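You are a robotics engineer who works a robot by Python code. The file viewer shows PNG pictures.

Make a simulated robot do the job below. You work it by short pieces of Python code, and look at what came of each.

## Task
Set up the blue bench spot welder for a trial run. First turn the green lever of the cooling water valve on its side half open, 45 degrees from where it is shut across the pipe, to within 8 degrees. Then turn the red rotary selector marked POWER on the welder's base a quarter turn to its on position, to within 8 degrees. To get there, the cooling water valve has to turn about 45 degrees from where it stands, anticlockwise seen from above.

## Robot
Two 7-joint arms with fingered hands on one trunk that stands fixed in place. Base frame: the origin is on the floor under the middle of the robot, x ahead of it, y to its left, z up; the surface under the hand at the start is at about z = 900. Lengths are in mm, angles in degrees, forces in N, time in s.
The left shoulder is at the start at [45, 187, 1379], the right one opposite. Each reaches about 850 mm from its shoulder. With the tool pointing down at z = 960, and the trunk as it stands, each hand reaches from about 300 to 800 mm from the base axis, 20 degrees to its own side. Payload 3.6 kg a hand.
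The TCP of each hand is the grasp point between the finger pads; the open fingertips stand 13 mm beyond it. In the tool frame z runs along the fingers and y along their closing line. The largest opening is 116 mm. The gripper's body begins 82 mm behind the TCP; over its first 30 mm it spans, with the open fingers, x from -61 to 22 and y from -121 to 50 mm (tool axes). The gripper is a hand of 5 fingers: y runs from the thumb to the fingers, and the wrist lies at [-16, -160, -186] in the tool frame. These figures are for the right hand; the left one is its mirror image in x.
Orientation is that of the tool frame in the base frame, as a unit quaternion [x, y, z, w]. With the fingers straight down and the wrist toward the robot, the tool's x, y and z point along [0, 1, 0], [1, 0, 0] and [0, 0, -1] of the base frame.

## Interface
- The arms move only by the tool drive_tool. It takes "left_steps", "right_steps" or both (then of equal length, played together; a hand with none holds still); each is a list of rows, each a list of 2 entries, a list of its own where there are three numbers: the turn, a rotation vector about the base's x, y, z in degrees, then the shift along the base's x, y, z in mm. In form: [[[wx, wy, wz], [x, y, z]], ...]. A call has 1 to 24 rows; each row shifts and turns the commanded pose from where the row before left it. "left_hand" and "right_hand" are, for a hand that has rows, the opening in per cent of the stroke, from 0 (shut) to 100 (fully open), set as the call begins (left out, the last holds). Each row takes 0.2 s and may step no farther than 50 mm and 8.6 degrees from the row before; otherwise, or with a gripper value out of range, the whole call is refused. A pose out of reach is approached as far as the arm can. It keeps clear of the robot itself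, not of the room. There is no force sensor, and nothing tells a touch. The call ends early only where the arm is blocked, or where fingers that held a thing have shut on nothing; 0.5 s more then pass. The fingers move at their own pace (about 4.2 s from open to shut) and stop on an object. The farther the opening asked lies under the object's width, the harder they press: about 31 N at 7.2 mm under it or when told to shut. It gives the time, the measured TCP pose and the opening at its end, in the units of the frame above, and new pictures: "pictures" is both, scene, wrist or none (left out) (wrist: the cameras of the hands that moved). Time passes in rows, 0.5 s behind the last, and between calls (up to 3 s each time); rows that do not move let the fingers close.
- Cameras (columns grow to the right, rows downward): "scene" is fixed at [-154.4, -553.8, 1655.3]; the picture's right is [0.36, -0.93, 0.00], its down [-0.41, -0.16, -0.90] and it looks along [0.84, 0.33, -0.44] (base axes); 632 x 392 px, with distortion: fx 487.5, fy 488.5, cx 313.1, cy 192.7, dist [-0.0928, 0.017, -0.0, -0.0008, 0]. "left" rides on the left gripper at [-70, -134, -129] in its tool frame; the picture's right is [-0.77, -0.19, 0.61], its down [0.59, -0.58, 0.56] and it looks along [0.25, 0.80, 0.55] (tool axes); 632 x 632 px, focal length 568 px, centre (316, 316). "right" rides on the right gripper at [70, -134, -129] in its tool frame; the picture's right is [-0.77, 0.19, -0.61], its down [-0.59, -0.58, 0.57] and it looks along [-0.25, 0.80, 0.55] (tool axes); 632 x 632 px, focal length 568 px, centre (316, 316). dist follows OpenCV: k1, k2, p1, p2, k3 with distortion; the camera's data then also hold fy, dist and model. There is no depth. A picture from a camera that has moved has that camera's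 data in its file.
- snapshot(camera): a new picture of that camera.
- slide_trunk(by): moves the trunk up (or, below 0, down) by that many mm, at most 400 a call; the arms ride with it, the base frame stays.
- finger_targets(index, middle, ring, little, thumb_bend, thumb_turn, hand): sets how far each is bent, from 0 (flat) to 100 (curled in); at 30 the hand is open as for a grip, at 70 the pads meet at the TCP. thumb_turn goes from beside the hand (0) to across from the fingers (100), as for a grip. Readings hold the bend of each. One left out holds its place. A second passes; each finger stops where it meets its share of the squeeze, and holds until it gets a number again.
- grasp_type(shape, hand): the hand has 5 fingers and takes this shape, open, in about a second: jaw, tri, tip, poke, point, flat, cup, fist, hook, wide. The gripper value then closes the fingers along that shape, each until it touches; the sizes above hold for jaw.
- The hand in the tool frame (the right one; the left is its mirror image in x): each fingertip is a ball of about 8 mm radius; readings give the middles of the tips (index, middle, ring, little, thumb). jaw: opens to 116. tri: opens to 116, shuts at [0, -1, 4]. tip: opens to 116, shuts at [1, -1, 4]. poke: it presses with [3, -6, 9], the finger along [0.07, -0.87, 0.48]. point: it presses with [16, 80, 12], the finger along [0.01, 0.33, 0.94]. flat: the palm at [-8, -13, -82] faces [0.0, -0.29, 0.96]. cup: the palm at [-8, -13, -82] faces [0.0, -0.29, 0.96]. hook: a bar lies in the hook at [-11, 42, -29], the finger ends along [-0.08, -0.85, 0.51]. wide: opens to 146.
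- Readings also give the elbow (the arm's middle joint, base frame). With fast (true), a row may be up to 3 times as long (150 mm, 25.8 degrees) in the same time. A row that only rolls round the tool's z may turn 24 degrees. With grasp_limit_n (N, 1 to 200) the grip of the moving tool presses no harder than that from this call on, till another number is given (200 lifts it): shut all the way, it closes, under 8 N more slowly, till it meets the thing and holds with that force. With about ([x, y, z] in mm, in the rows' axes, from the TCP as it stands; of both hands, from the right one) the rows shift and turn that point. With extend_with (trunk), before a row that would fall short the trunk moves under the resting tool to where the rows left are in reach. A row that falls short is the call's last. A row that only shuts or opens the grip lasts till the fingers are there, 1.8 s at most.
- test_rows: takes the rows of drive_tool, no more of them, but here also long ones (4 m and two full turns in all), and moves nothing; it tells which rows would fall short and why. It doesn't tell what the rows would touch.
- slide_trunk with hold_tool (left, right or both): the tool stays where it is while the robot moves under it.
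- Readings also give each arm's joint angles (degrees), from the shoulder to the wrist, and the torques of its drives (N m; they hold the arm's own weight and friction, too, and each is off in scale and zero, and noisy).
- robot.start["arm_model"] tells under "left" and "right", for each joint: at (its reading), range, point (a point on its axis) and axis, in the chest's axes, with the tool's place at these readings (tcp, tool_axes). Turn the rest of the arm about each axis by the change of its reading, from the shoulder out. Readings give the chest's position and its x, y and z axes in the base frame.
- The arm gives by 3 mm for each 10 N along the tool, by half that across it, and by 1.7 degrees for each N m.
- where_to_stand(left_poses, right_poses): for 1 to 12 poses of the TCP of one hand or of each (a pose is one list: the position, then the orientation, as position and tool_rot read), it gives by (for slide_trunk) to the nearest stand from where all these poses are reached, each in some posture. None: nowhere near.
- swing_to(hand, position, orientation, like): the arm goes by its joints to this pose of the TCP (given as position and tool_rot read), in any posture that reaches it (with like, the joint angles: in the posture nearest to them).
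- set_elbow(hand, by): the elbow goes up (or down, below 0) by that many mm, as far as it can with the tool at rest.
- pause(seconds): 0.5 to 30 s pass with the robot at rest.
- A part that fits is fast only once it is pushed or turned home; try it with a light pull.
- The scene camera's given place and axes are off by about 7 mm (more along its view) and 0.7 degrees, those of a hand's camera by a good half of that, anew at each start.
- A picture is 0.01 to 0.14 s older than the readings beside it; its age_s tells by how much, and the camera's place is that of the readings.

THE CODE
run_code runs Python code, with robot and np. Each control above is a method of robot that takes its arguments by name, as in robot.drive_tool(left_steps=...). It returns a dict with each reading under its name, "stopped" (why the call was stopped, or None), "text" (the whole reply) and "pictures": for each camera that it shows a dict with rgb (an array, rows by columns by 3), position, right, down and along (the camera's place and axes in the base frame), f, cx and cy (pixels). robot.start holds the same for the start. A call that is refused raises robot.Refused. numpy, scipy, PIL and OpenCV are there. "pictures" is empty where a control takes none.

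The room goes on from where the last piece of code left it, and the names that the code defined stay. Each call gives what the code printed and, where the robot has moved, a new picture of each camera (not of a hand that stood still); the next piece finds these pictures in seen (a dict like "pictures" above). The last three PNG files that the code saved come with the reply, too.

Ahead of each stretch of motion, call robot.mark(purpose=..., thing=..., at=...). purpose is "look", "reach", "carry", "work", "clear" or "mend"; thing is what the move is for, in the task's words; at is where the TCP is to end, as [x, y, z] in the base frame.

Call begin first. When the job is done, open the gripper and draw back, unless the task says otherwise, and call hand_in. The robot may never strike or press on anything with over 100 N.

Request:
begin()

```text
The code runs in /workdir/runs/start0.
clock: 0.0
left_position: [619.3, -3.3, 1429.3]
left_tool_rot: [0.707, 0.707, 0.0, 0.0]
left_gripper_width: 115.9
left_shape: jaw
left_bend: [30.0, 30.0, 30.0, 30.0, 30.0, 98.0]
left_fingertips: [[-9.3, 65.2, 4.1], [10.7, 66.3, 5.4], [28.3, 65.1, 0.4], [43.7, 65.4, -20.0], [0.1, -67.6, 4.2]]
left_joint angles: [90.8, 20.7, -23.1, 76.6, 29.7, -108.1, 40.4]
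left_joint torques: [19.32, 7.23, 6.4, -0.11, -0.9, 0.74, 0.21]
left_elbow: [355.9, 185.4, 1406.6]
right_position: [397.7, -449.1, 1403.0]
right_tool_rot: [0.707, 0.707, 0.001, 0.0]
right_gripper_width: 115.8
right_shape: jaw
right_bend: [30.0, 30.0, 30.0, 30.0, 30.0, 98.0]
right_fingertips: [[9.2, 66.8, 5.1], [-9.7, 66.0, 4.5], [-27.6, 66.3, -0.3], [-44.7, 66.8, -20.0], [-0.7, -67.7, 3.7]]
right_joint angles: [7.6, 86.4, 45.1, 104.8, 86.7, -94.4, 13.7]
right_joint torques: [6.35, 9.64, 7.99, 0.04, -0.26, 1.52, 0.11]
right_elbow: [59.3, -505.8, 1363.1]
trunk travel left (down, up): [-552.0, 210.0]
chest position: [5.4, -0.9, 1358.9]
chest axes: [[0.9999, 0.0, -0.0158], [0.0, 1.0, 0.0004], [0.0158, -0.0004, 0.9999]]
at 0 s; pictures: scene, right, left
```

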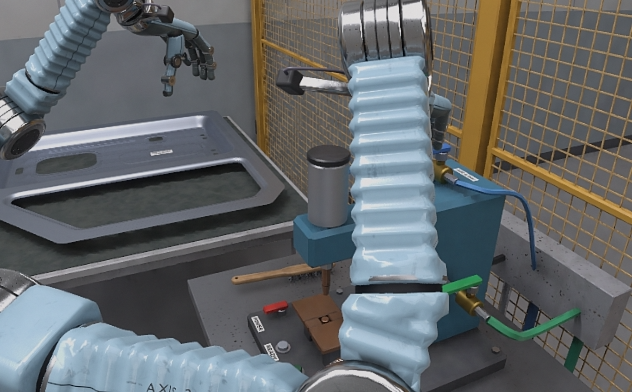

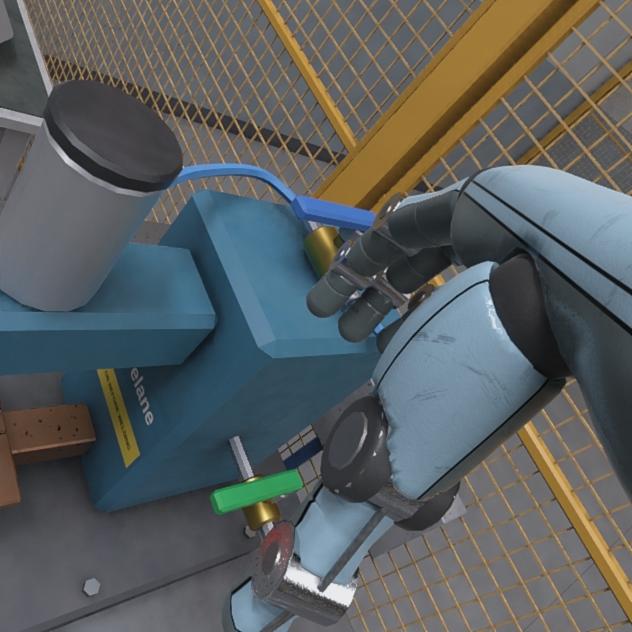

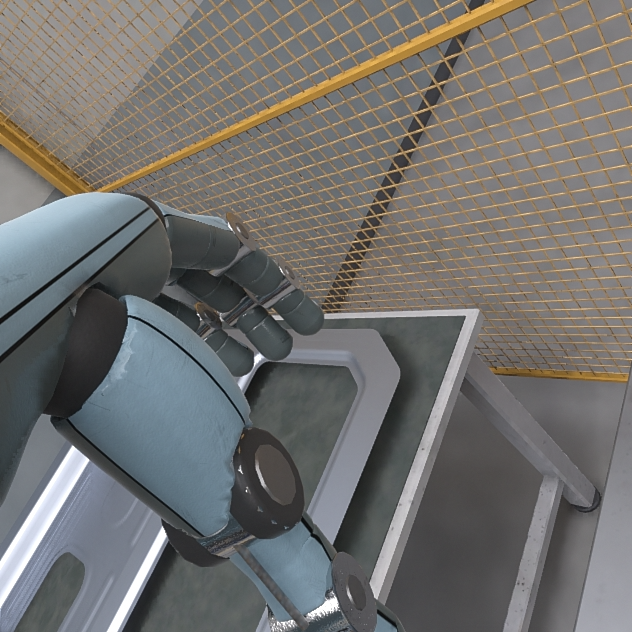

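```python
from PIL import Image
import cv2, json
S=robot.start
print(S.keys())
for k,p in S['pictures'].items():
    print(k,{a:(b if a!='rgb' else b.shape) for a,b in p.items()})
print(json.dumps(S['arm_model'],default=str))
def crop(p,box,sc,name):
    im=Image.fromarray(p['rgb']).crop(box)
    im=im.resize((int(im.width*sc),int(im.height*sc)),Image.BICUBIC); im.save(name)
crop(S['pictures']['scene'],(180,130,632,392),3,'a.png')
crop(S['pictures']['right'],(180,400,380,600),5,'b.png')
crop(S['pictures']['scene'],(230,270,350,380),8,'c.png')
```

```text
dict_keys(['stopped', 'text', 'clock', 'left_position', 'left_tool_rot', 'left_gripper_width', 'left_shape', 'left_bend', 'left_fingertips', 'left_joint angles', 'left_joint torques', 'left_elbow', 'right_position', 'right_tool_rot', 'right_gripper_width', 'right_shape', 'right_bend', 'right_fingertips', 'right_joint angles', 'right_joint torques', 'right_elbow', 'trunk travel left (down, up)', 'chest position', 'chest axes', 'pictures', 'arm_model'])
scene {'position': array([-154.4, -553.8, 1655.3]), 'right': array([ 0.3644, -0.9312,  0.    ]), 'down': array([-0.4102, -0.1605, -0.8977]), 'along': array([ 0.836 ,  0.3272, -0.4405]), 'f': 487.5, 'cx': 313.1, 'cy': 192.7, 'fy': 488.5, 'dist': array([-0.0928,  0.017 , -0.    , -0.0008,  0.    ]), 'model': 'radial', 'age_s': 0.108, 'rgb': (392, 632, 3)}
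right {'position': array([ 262.6, -379.8, 1529.8]), 'right': array([ 0.1869, -0.7698,  0.6103]), 'down': array([-0.5764, -0.589 , -0.5663]), 'along': array([ 0.7955, -0.246 , -0.5538]), 'f': 567.6, 'cx': 316.0, 'cy': 316.0, 'age_s': 0.015, 'rgb': (632, 632, 3)}
left {'position': array([ 484. ,  -73.6, 1558.9]), 'right': array([-0.1869, -0.7689, -0.6114]), 'down': array([-0.5775,  0.5894, -0.5649]), 'along': array([ 0.7947,  0.2474, -0.5542]), 'f': 567.6, 'cx': 316.0, 'cy': 316.0, 'age_s': 0.013, 'rgb': (632, 632, 3)}
{"left": {"at": [90.75, 20.7, -23.08, 76.62, 29.67, -108.08, 40.36], "range": [[-66.0, 170.0], [-23.0, 147.0], [-147.0, 147.0], [2.0, 144.0], [-164.0, 164.0], [-115.0, 115.0], [-172.0, 172.0]], "point": [[19.6, 125.1, 0.1], [39.7, 187.1, 19.5], [133.2, 192.2, 22.4], [351.5, 185.3, 51.4], [402.0, 134.5, 116.3], [449.5, 14.0, 263.2], [490.9, 14.0, 227.0]], "axis": [[0.0001, -0.9554, -0.2952], [-0.0134, -0.2951, 0.9554], [-0.998, -0.0547, -0.0309], [0.0617, -0.7618, -0.6449], [-0.2423, 0.6154, -0.7501], [-0.4257, -0.7622, -0.4877], [-0.7536, 0.0003, 0.6573]], "slides": [false, false, false, false, false, false, false], "tcp": [612.5, -2.3, 79.4], "tool_axes": [[0.0001, 1.0, -0.0004], [0.9999, 0.0, 0.0158], [0.0158, -0.0004, -0.9999]]}, "right": {"at": [7.64, 86.38, 45.11, 104.77, 86.69, -94.39, 13.7], "range": [[-66.0, 170.0], [-23.0, 147.0], [-147.0, 147.0], [2.0, 144.0], [-164.0, 164.0], [-115.0, 115.0], [-172.0, 172.0]], "point": [[19.6, -124.1, 0.2], [22.3, -192.1, 0.4], [26.7, -285.4, -5.2], [54.9, -503.7, 4.8], [114.1, -510.1, 80.9], [227.5, -463.8, 233.7], [269.0, -463.9, 197.6]], "axis": [[-0.0001, -0.9552, 0.2959], [-0.9911, -0.0393, -0.1272], [0.0472, -0.9971, -0.0598], [-0.79, -0.0739, 0.6086], [0.579, 0.2364, 0.7803], [0.1557, -0.9715, 0.1788], [0.7537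, -0.0002, -0.6573]], "slides": [false, false, false, false, false, false, false], "tcp": [390.5, -447.7, 49.9], "tool_axes": [[0.0, 1.0, -0.0004], [0.9999, 0.0, 0.0158], [0.0158, -0.0004, -0.9999]]}}
at 0 s; pictures: a.png, b.png, c.png
```

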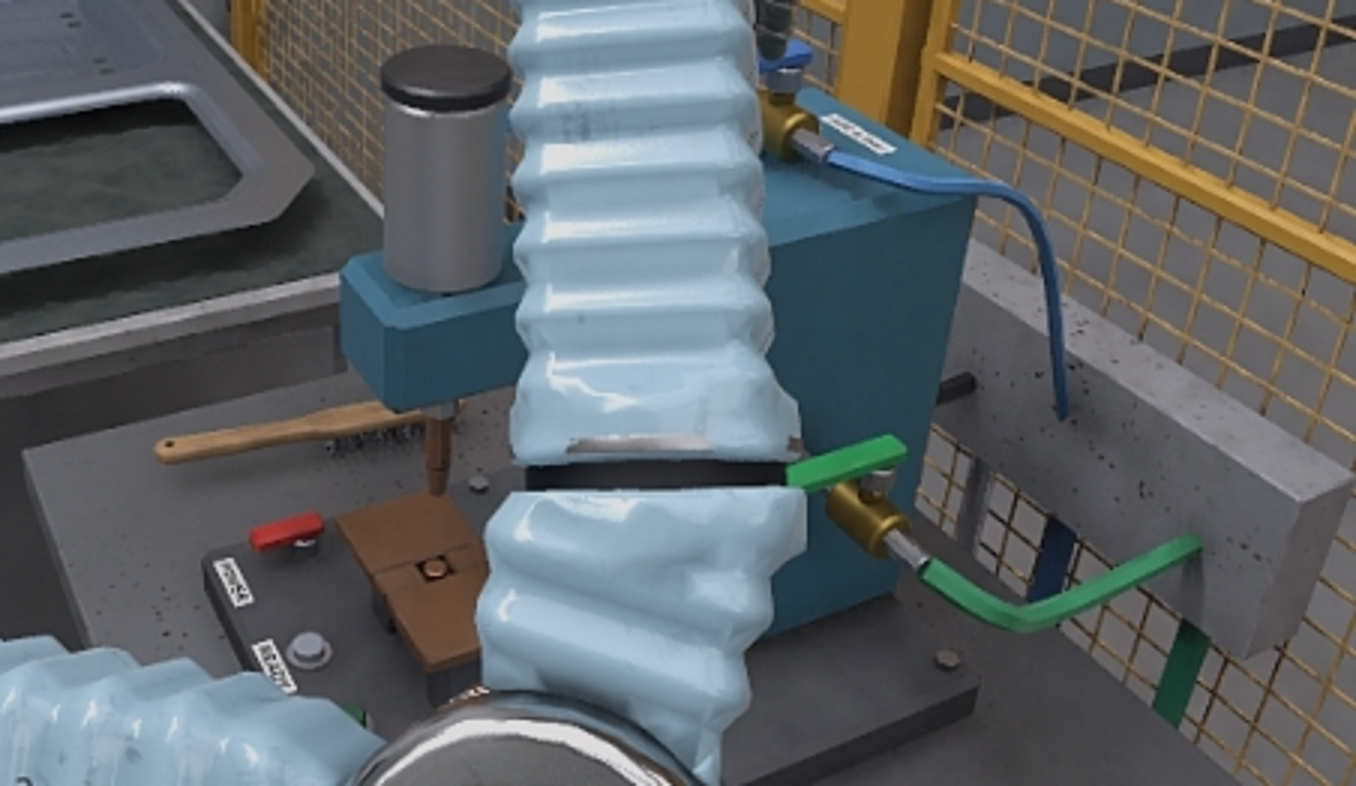

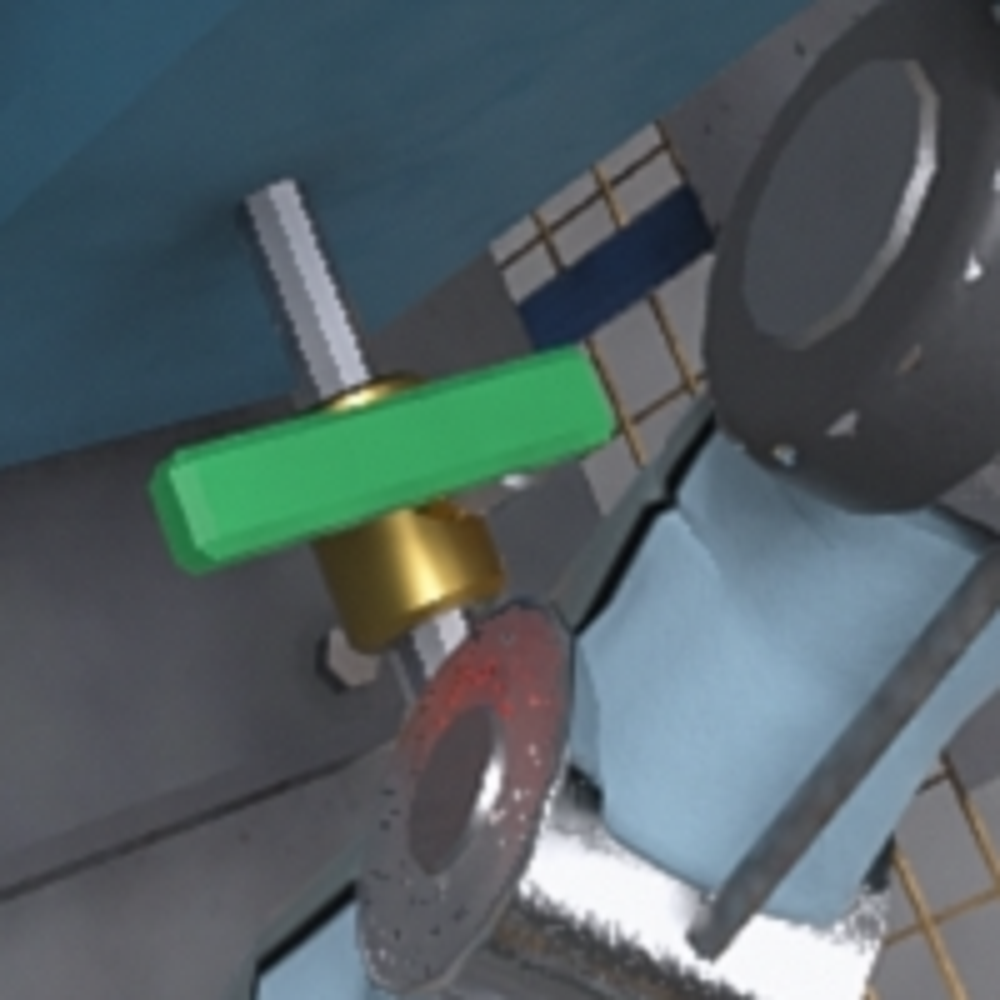

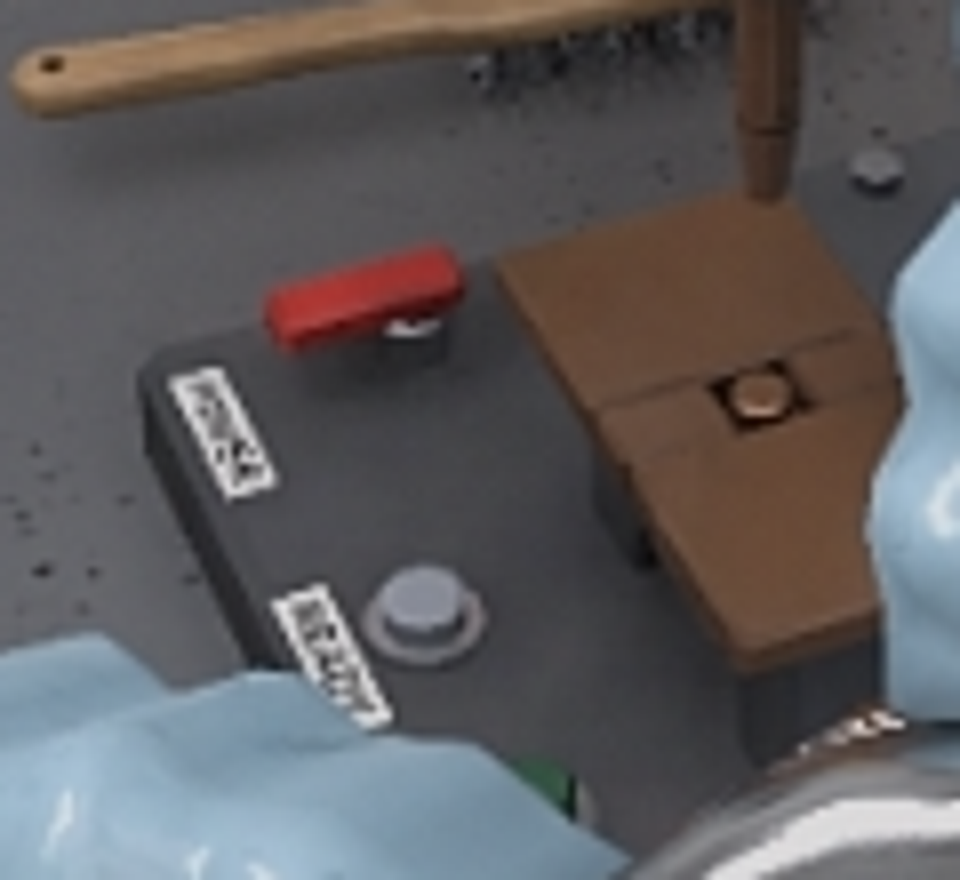

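```python
from scipy.spatial.transform import Rotation as Rot
from PIL import ImageDraw
np.set_printoptions(precision=1,suppress=True)
def ray(p,u,v):
    K=np.array([[p['f'],0,p['cx']],[0,p.get('fy',p['f']),p['cy']],[0,0,1.]])
    d=np.array(p.get('dist',np.zeros(5)),float)
    x,y=cv2.undistortPoints(np.array([[[u,v]]],float),K,d)[0,0]
    r=x*np.array(p['right'])+y*np.array(p['down'])+np.array(p['along'])
    return np.array(p['position'],float),r/np.linalg.norm(r)
def proj(p,X):
    X=np.atleast_2d(np.array(X,float))-p['position']
    c=np.stack([X@p['right'],X@p['down'],X@p['along']],1)
    K=np.array([[p['f'],0,p['cx']],[0,p.get('fy',p['f']),p['cy']],[0,0,1.]])
    d=np.array(p.get('dist',np.zeros(5)),float)
    return cv2.projectPoints(c,np.zeros(3),np.zeros(3),K,d)[0][:,0]
def tri(*obs):
    A=np.zeros((3,3));b=np.zeros(3);rs=[]
    for p,u,v in obs:
        o,r=ray(p,u,v);M=np.eye(3)-np.outer(r,r);A+=M;b+=M@o;rs.append((o,M))
    X=np.linalg.solve(A,b)
    return X,[round(float(np.linalg.norm(M@(X-o))),1) for o,M in rs]
def onz(p,u,v,z):
    o,r=ray(p,u,v);return o+r*(z-o[2])/r[2]
def cropg(p,box,sc,name,step=10,pts=None,lines=None):
    im=Image.fromarray(p['rgb']).crop(box)
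    im=im.resize((int(im.width*sc),int(im.height*sc)),Image.BICUBIC)
    d=ImageDraw.Draw(im)
    for u in range((box[0]//step+1)*step,box[2],step):
        x=(u+.5-box[0])*sc; d.line([x,0,x,8],fill='yellow'); d.text((x+2,8),str(u),fill='yellow')
    for v in range((box[1]//step+1)*step,box[3],step):
        y=(v+.5-box[1])*sc; d.line([0,y,8,y],fill='yellow'); d.text((10,y-4),str(v),fill='yellow')
    f=lambda q:((q[0]+.5-box[0])*sc,(q[1]+.5-box[1])*sc)
    if pts is not None:
        for q in proj(p,pts):
            x,y=f(q); d.ellipse([x-3,y-3,x+3,y+3],outline='magenta')
    if lines is not None:
        for L in lines:
            d.line([f(q) for q in proj(p,L)],fill='magenta')
    im.save(name)
s0=S['pictures']['scene'];r0=S['pictures']['right'];l0=S['pictures']['left']
cropg(s0,(430,260,520,340),11,'a.png')
cropg(s0,(280,130,400,290),6,'b.png')
cropg(r0,(0,60,400,632),2,'c.png',step=20)
```

```text
at 0 s; pictures: a.png, b.png, c.png
```

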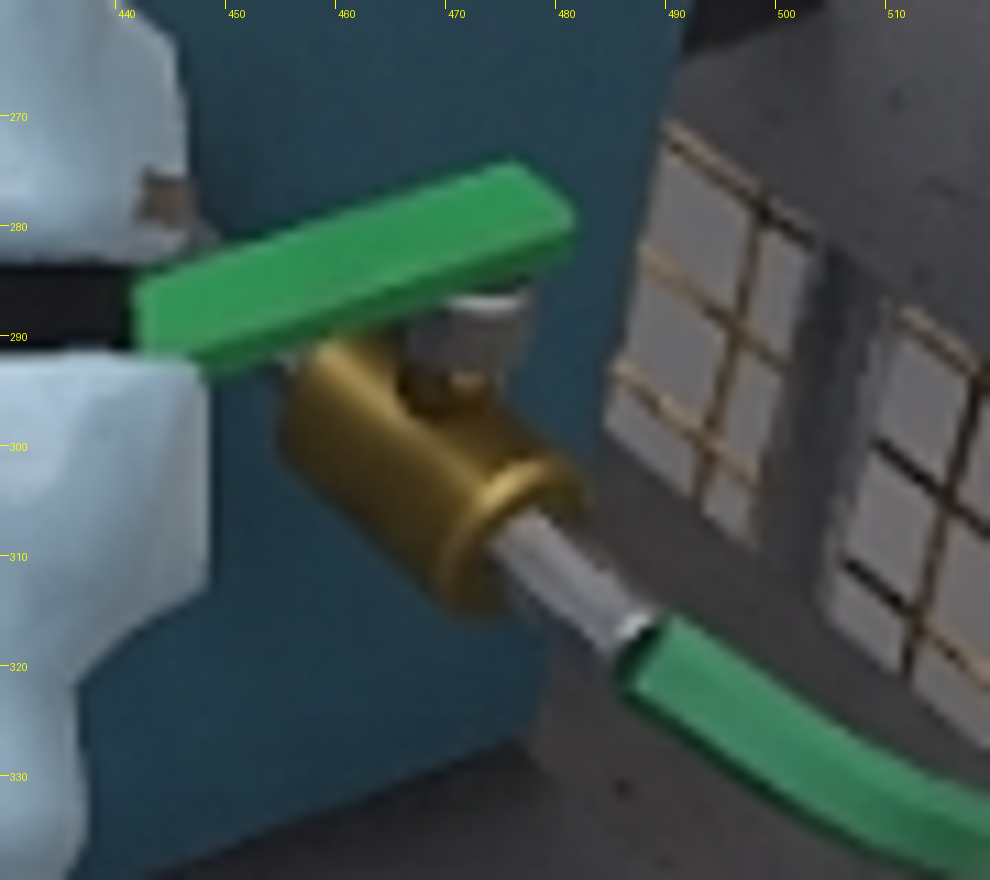

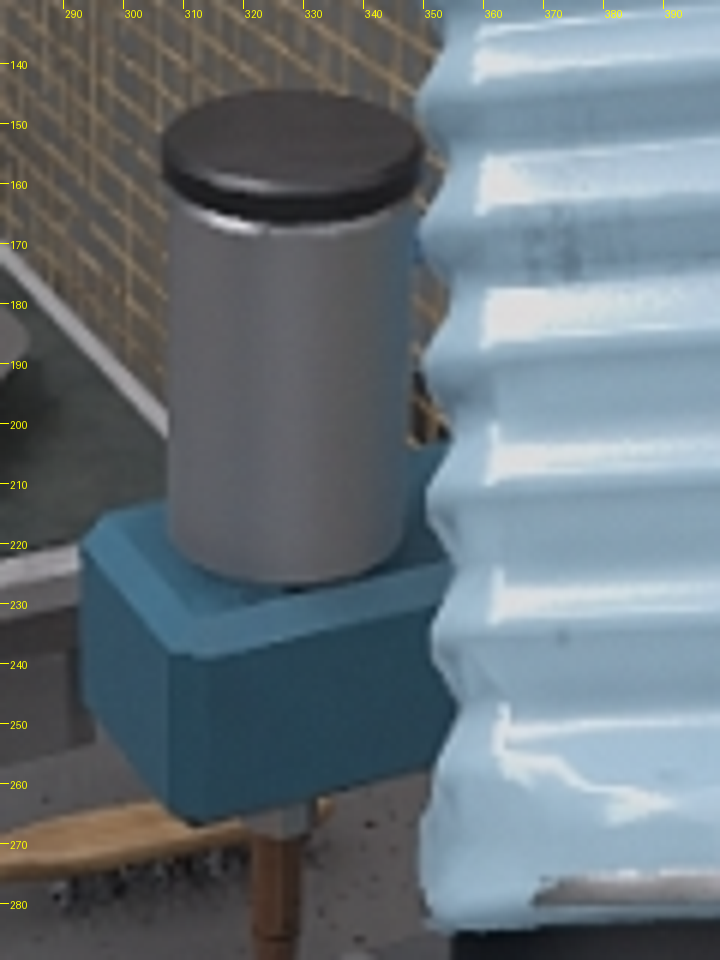

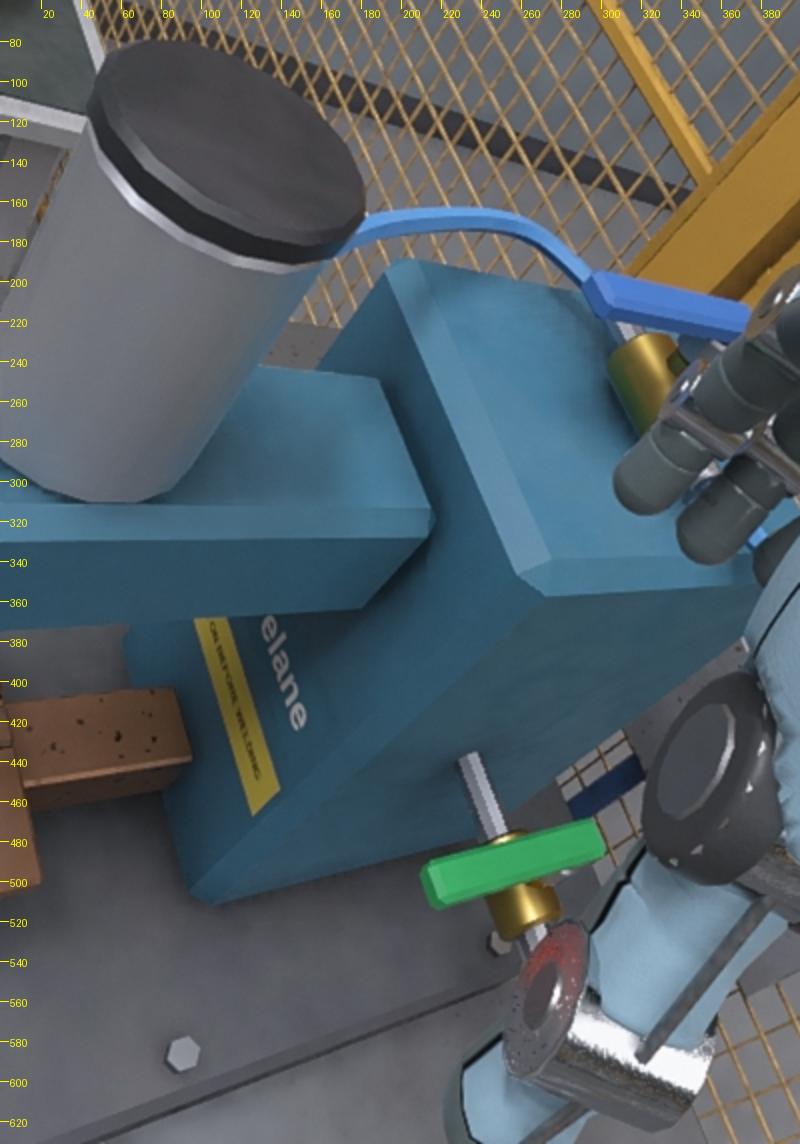

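```python
print('lever far left',tri((s0,476,274.2),(r0,296.5,469)))
print('lever far right',tri((s0,481.5,279),(r0,302.5,483)))
print('lever near left',tri((s0,441.7,286.2),(r0,214,490)))
print('lever near right',tri((s0,447,291.5),(r0,223,511)))
print('cyl top',tri((s0,327.8,152.7),(r0,116,128)))
print('bolt',tri((s0,180+947/3-.5,130+657/3-.5),(r0,250,531)))
print('body end',tri((s0,476,308.5),(r0,266.5,523)))
print('welder back bottom',tri((s0,478,327),(r0,253,467)))
for z in (920,930,940):
    print(z,'bolt',onz(r0,91,586,z),'front bottom corner',onz(r0,98,510,z),onz(r0,235,480.5,z),'back corner',onz(s0,478,327,z))
    print(' base edge',onz(r0,20,630,z),onz(r0,250,550,z), 'base corner FL',onz(s0,230+145/8,270+365/8,z),onz(s0,230+280/8,270+660/8,z),'base corner BR',onz(s0,180+978/3,130+675/3,z))
for z in (950,960,970):
    print(z,'red',onz(s0,230+275/8-.5,270+305/8-.5,z),onz(s0,230+452/8-.5,270+255/8-.5,z))
```

```text
lever far left (array([ 575.9, -566.7, 1169.7]), [0.4, 0.4])
lever far right (array([ 568.3, -576.9, 1167.6]), [0.5, 0.5])
lever near left (array([ 524.3, -511.5, 1162.2]), [5.7, 5.7])
lever near right (array([ 510.1, -522.7, 1165.1]), [4.7, 4.7])
cyl top (array([ 487.9, -326. , 1387.6]), [0.1, 0.1])
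bolt (array([ 630. , -630.5,  972.8]), [1.4, 1.4])
body end (array([ 548.2, -577.1, 1120.2]), [0.9, 0.9])
welder back bottom (array([ 701.7, -599.9,  968.6]), [12.3, 12.3])
920 bolt [ 518.6 -506.3  920. ] front bottom corner [ 589.8 -474.   920. ] [ 718.4 -612.2  920. ] back corner [ 745.5 -594.9  920. ]
 base edge [ 457.7 -467.5  920. ] [ 643.5 -663.5  920. ] base corner FL [ 597.5 -100.9  920. ] [ 507.8 -187.9  920. ] base corner BR [ 677.1 -658.   920. ]
930 bolt [ 514.4 -504.3  930. ] front bottom corner [ 584.4 -472.5  930. ] [ 711.  -608.4  930. ] back corner [ 733.3 -594.4  930. ]
 base edge [ 454.5 -466.   930. ] [ 637.3 -658.9  930. ] base corner FL [ 587.3 -107.1  930. ] [ 498.8 -192.9  930. ] base corner BR [ 665.8 -656.6  930. ]
940 bolt [ 510.2 -502.2  940. ] front bottom corner [ 579.  -470.9  940. ] [ 703.5 -604.6  940. ] back corner [ 721.  -593.8  940. ]
 base edge [ 451.3 -464.6  940. ] [ 631.1 -654.2  940. ] base corner FL [ 577.  -113.2  940. ] [ 489.8 -197.9  940. ] base corner BR [ 654.5 -655.2  940. ]
950 red [ 603.8 -139.3  950. ] [ 642.  -176.2  950. ]
960 red [ 593.1 -145.2  960. ] [ 630.7 -181.5  960. ]
970 red [ 582.3 -151.   970. ] [ 619.4 -186.9  970. ]
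at 0 s; pictures: none, as the robot has not moved
```

```python
for nm,(u,v) in dict(nl=(214,490),nr=(223,511),fl=(296.5,469),fr=(302.5,483),nlb=(209.5,497),nrb=(218,514.5)).items():
    print(nm,onz(r0,u,v,1168),onz(r0,u,v,1160))
for z in (1115,1120,1125):
    print(z,'pipe at wall',onz(r0,233.8,438,z),'pipe at body',onz(r0,248,477,z),'scene pipe',onz(s0,476,308.5,z),onz(s0,488,318.5,z))
a=np.radians(-46.5);e1=np.array([np.cos(a),np.sin(a),0]);e2=np.array([-np.sin(a),np.cos(a),0]);ez=np.array([0,0,1.])
O=np.array([487.9,-326,0])
W=lambda X:np.array([(X-O)@e1,(X-O)@e2,X[2]])
B=lambda a,b,z:O+a*e1+b*e2+z*ez
def onplane(p,u,v,n,X0):
    o,r=ray(p,u,v);return o+r*((X0-o)@n)/(r@n)
print('lower electrode',W(onplane(s0,230+762/8-.5,270+395/8-.5,e2,O)),W(onplane(s0,230+762/8-.5,270+395/8-.5,e1,O)))
for z in (960,965,970):
  print(z,'front bottom',W(onz(r0,98,510,z)),W(onz(r0,235,480.5,z)),'bolt',W(onz(r0,91,586,z+5)),W(onz(r0,250,531,z+5)),'edge',W(onz(r0,20,630,z)),'FL',W(onz(s0,230+145/8,270+365/8,z)),'bolt left',W(onz(s0,230+877/8-.5,270+165/8-.5,z+5)),'BR',W(onz(s0,180+978/3,130+675/3,z)))
print(W(onz(r0,233.8,438,1120)),W(onz(r0,218,500,1168)),W(onz(r0,299.5,476,1168)))
cropg(r0,(190,420,330,550),7,'a.png')
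cropg(s0,(390,80,530,220),7,'b.png')
cropg(s0,(240,290,310,350),14,'c.png')
```

```text
nl [ 515.5 -504.4 1168. ] [ 521.1 -507.1 1160. ]
nr [ 504.3 -517.2 1168. ] [ 509.7 -520.3 1160. ]
fl [ 577.8 -568.  1168. ] [ 584.8 -572.1 1160. ]
fr [ 568.5 -577.2 1168. ] [ 575.3 -581.6 1160. ]
nlb [ 508.4 -503.1 1168. ] [ 513.8 -505.9 1160. ]
nrb [ 499.7 -514.5 1168. ] [ 504.9 -517.4 1160. ]
1115 pipe at wall [ 612.6 -521.6 1115. ] pipe at body [ 583.7 -548.8 1115. ] scene pipe [ 553.9 -576.7 1115. ] [ 534.2 -598.2 1115. ]
1120 pipe at wall [ 608.4 -519.9 1120. ] pipe at body [ 579.8 -546.8 1120. ] scene pipe [ 547.3 -576.5 1120. ] [ 527.8 -597.8 1120. ]
1125 pipe at wall [ 604.1 -518.2 1125. ] pipe at body [ 575.9 -544.7 1125. ] scene pipe [ 540.8 -576.3 1125. ] [ 521.4 -597.4 1125. ]
lower electrode [  -1.1   -0.  1069.7] [   0.     2.5 1067.3]
960 front bottom [158.2 -39.3 960. ] [334.7 -41.  960. ] bolt [ 132.2 -109.1  965. ] [ 326.5 -105.2  965. ] edge [  68.8 -124.6  960. ] FL [-98.1 187.8 960. ] bolt left [117.7 189.4 965. ] BR [ 335.8 -120.2  960. ]
965 front bottom [155.8 -40.7 965. ] [330.7 -42.4 965. ] bolt [ 130.  -109.9  970. ] [ 322.6 -106.   970. ] edge [  67.2 -125.3  965. ] FL [-99.4 182.  965. ] bolt left [114.9 183.5 970. ] BR [ 331.4 -123.8  965. ]
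970 front bottom [153.4 -42.1 970. ] [326.8 -43.8 970. ] bolt [ 127.8 -110.7  975. ] [ 318.7 -106.9  975. ] edge [  65.6 -126.   970. ] FL [-100.7  176.1  970. ] bolt left [112.  177.7 975. ] BR [ 327.  -127.4  970. ]
[ 223.6  -46.1 1120. ] [ 148.9 -110.8 1168. ] [ 237.6 -107.9 1168. ]
at 0 s; pictures: a.png, b.png, c.png
```

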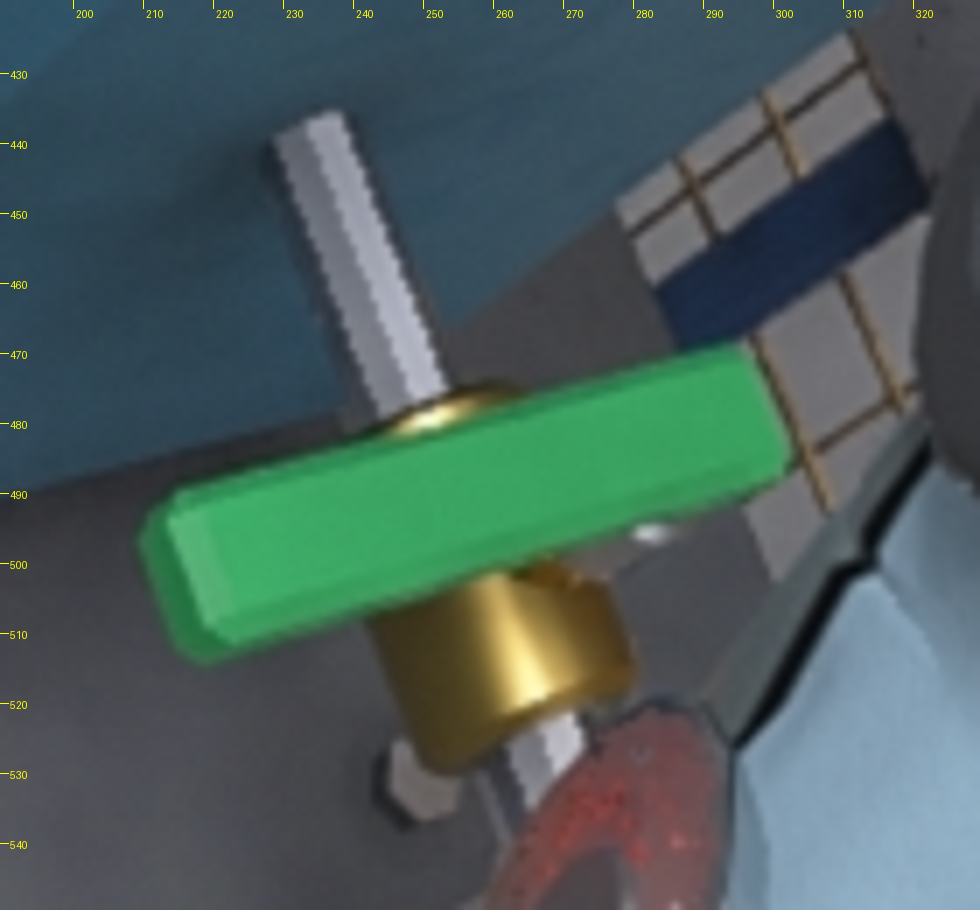

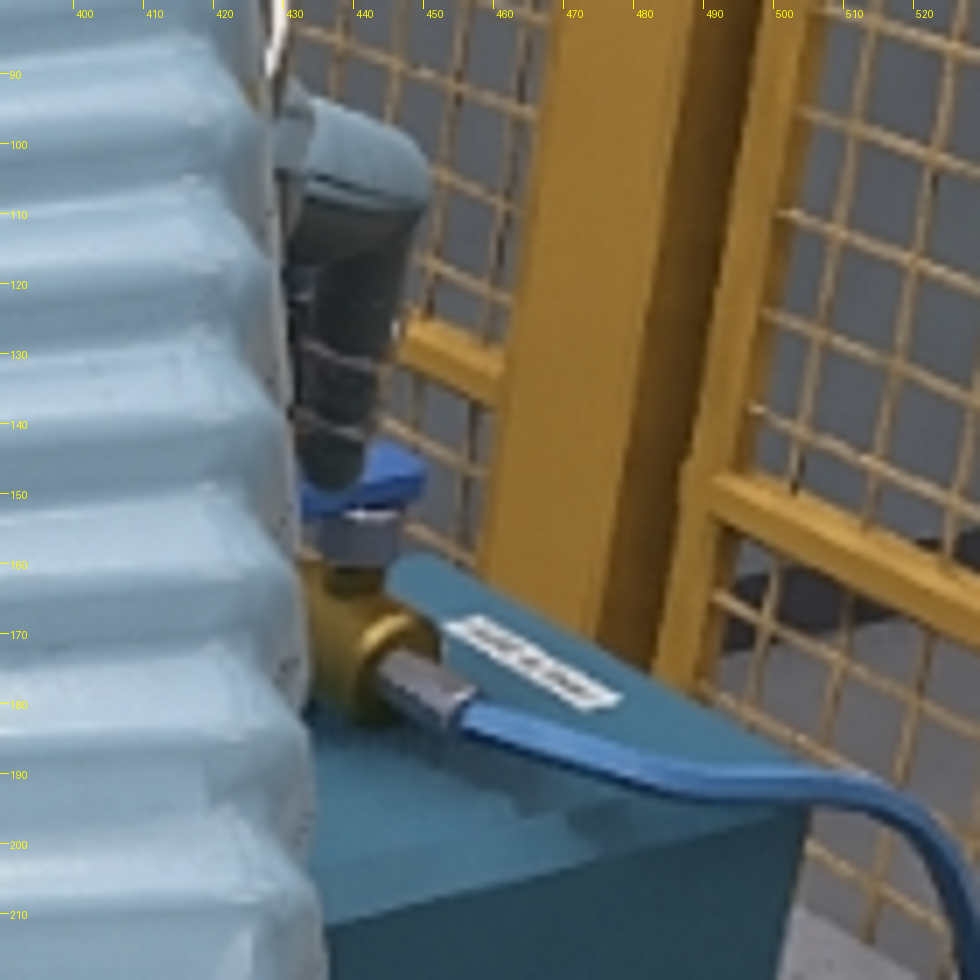

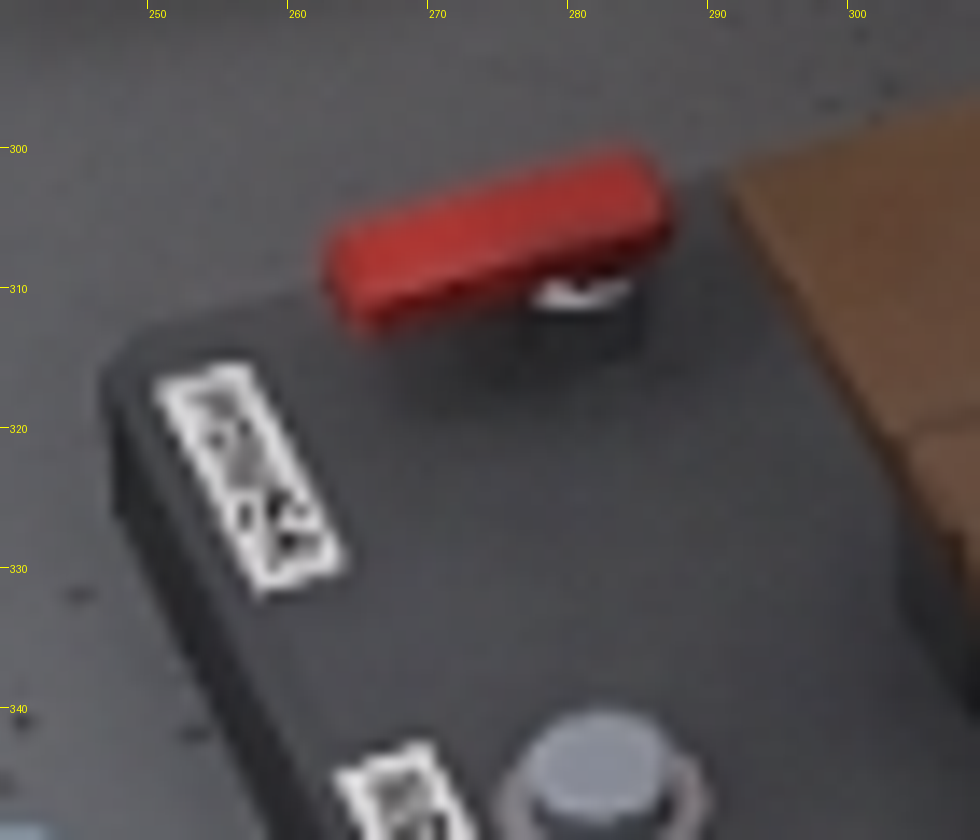

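```python
def pose(r,h): return np.array(r[h+'_position'],float),Rot.from_quat(r[h+'_tool_rot'])
def tips(r,h):
    P,R=pose(r,h);return P+R.apply(np.array(r[h+'_fingertips']))
print(tips(S,'left'),tips(S,'right'))
print(proj(s0,tips(S,'left')),proj(s0,tips(S,'right')),proj(s0,r0['position']))
cropg(s0,(140,30,240,110),10,'a.png',pts=tips(S,'left'))
cropg(s0,(400,80,480,170),10,'b.png',pts=tips(S,'right'))
cropg(r0,(280,240,420,380),7,'c.png',pts=tips(S,'right'))
print(proj(r0,tips(S,'right')),proj(l0,tips(S,'left')))
```

```text
[[ 684.5  -12.6 1425.2]
 [ 685.6    7.4 1423.9]
 [ 684.4   25.  1428.9]
 [ 684.7   40.4 1449.3]
 [ 551.7   -3.2 1425.1]] [[ 464.5 -439.9 1398. ]
 [ 463.7 -458.8 1398.6]
 [ 464.  -476.7 1403.4]
 [ 464.5 -493.8 1423. ]
 [ 330.  -449.8 1399.2]]
[[215.2  81.7]
 [207.2  81.5]
 [199.3  78.5]
 [192.1  68.1]
 [171.8  97.7]] [[400.  162.7]
 [413.5 164.5]
 [427.  163.1]
 [441.5 151. ]
 [383.3 205.5]] [[302.5 101.5]]
[[324.1 301.5]
 [357.2 327.1]
 [394.3 344.1]
 [454.2 341.8]
 [263.6 618.6]] [[310.  306.2]
 [277.2 332.9]
 [241.  351.1]
 [183.1 346.2]
 [374.7 620.5]]
at 0 s; pictures: a.png, b.png, c.png
```

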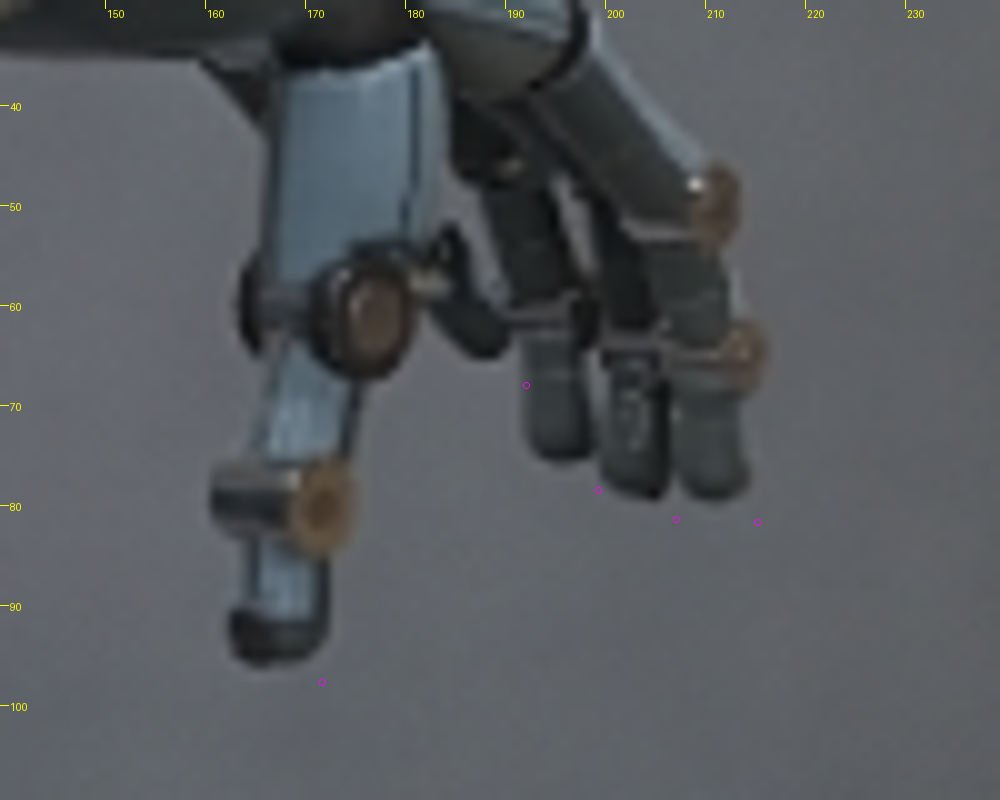

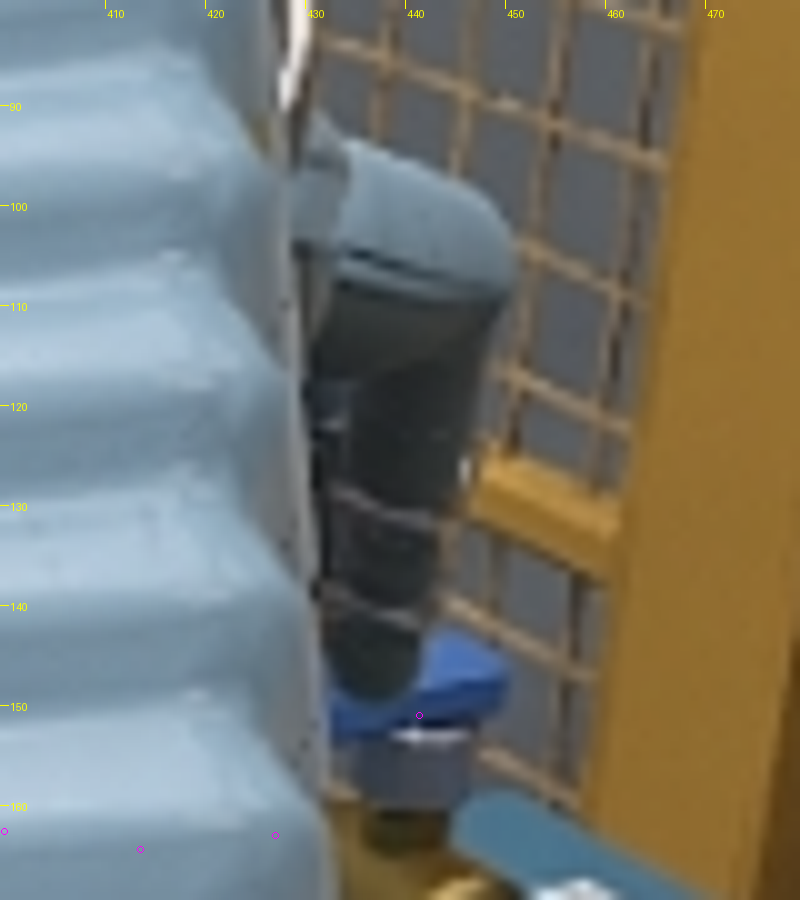

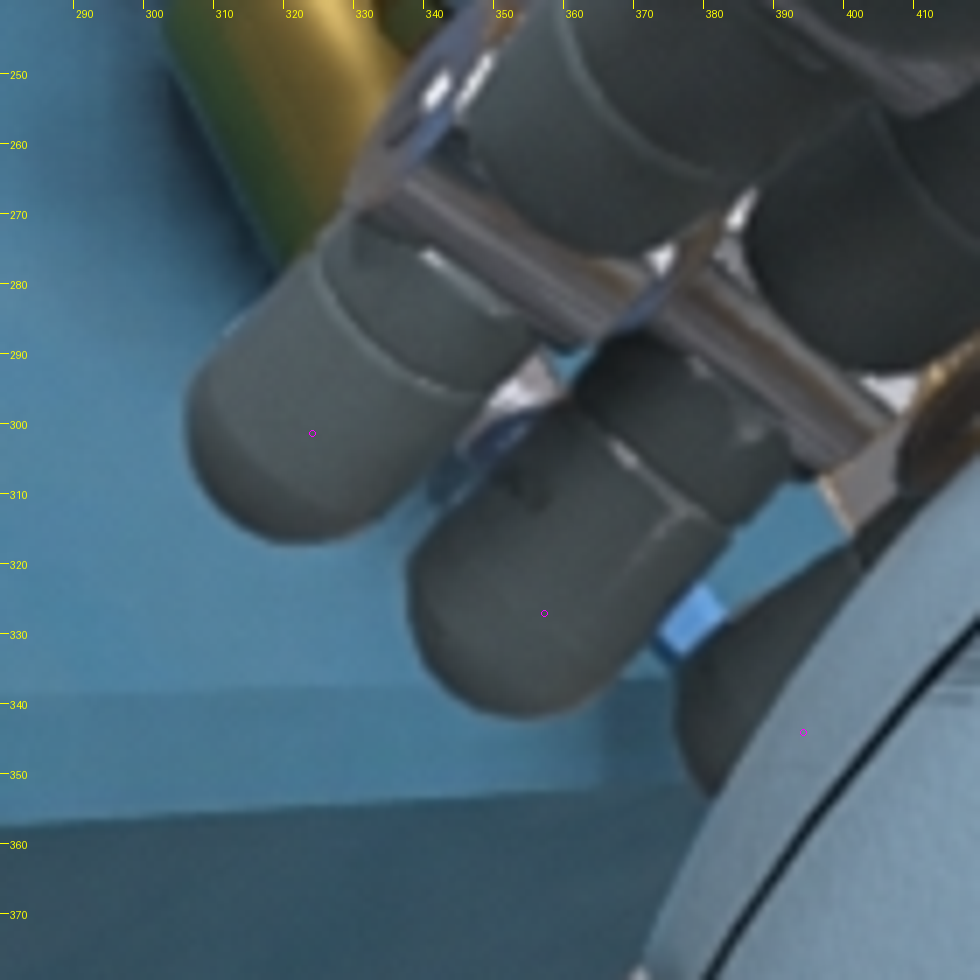

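```python
def corr(p,rv,t=(0,0,0)):
    q=dict(p);M=np.stack([p['right'],p['down'],p['along']],1)
    U,_,Vt=np.linalg.svd(M);M=U@Vt
    M2=M@Rot.from_rotvec(rv).as_matrix()
    q['right'],q['down'],q['along']=M2.T;q['position']=np.array(p['position'])+M@np.array(t,float);return q
cs=[-5.6/488,4.2/488,0];cr=[-1.5/568,2.5/568,0]
s=corr(s0,cs);r=corr(r0,cr)
print(proj(s,tips(S,'left')),proj(s,tips(S,'right'))[3],proj(r,tips(S,'right'))[:2])
print('lever far left',tri((s,476,274.2),(r,296.5,469)))
print('lever far right',tri((s,481.5,279),(r,302.5,483)))
print('cyl top',tri((s,327.8,152.7),(r,116,128)))
print('bolt',tri((s,180+947/3-.5,130+657/3-.5),(r,250,531)))
print('body end',tri((s,476,308.5),(r,266.5,523)))
print('stem glint',tri((s,475,286.5),(r,282.5,495.5)))
cropg(l0,(200,260,340,400),7,'c.png',pts=tips(S,'left'))
cropg(r0,(80,350,180,480),7,'b.png')
cropg(s0,(420,300,540,392),8,'a.png')
```

```text
[[210.7  75.7]
 [202.6  75.5]
 [194.7  72.5]
 [187.5  62. ]
 [167.1  91.8]] [437.2 145.5] [[321.6 300. ]
 [354.7 325.6]]
lever far left (array([ 590. , -577.5, 1151.8]), [1.9, 1.9])
lever far right (array([ 581.5, -587.9, 1150.2]), [2.0, 2.0])
cyl top (array([ 530.8, -317.7, 1360.9]), [0.4, 0.4])
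bolt (array([ 646.3, -645.1,  946.7]), [2.5, 2.5])
body end (array([ 560.3, -588.1, 1101.5]), [2.0, 2.0])
stem glint (array([ 567.4, -578.3, 1140.2]), [0.3, 0.3])
at 0 s; pictures: c.png, b.png, a.png
```

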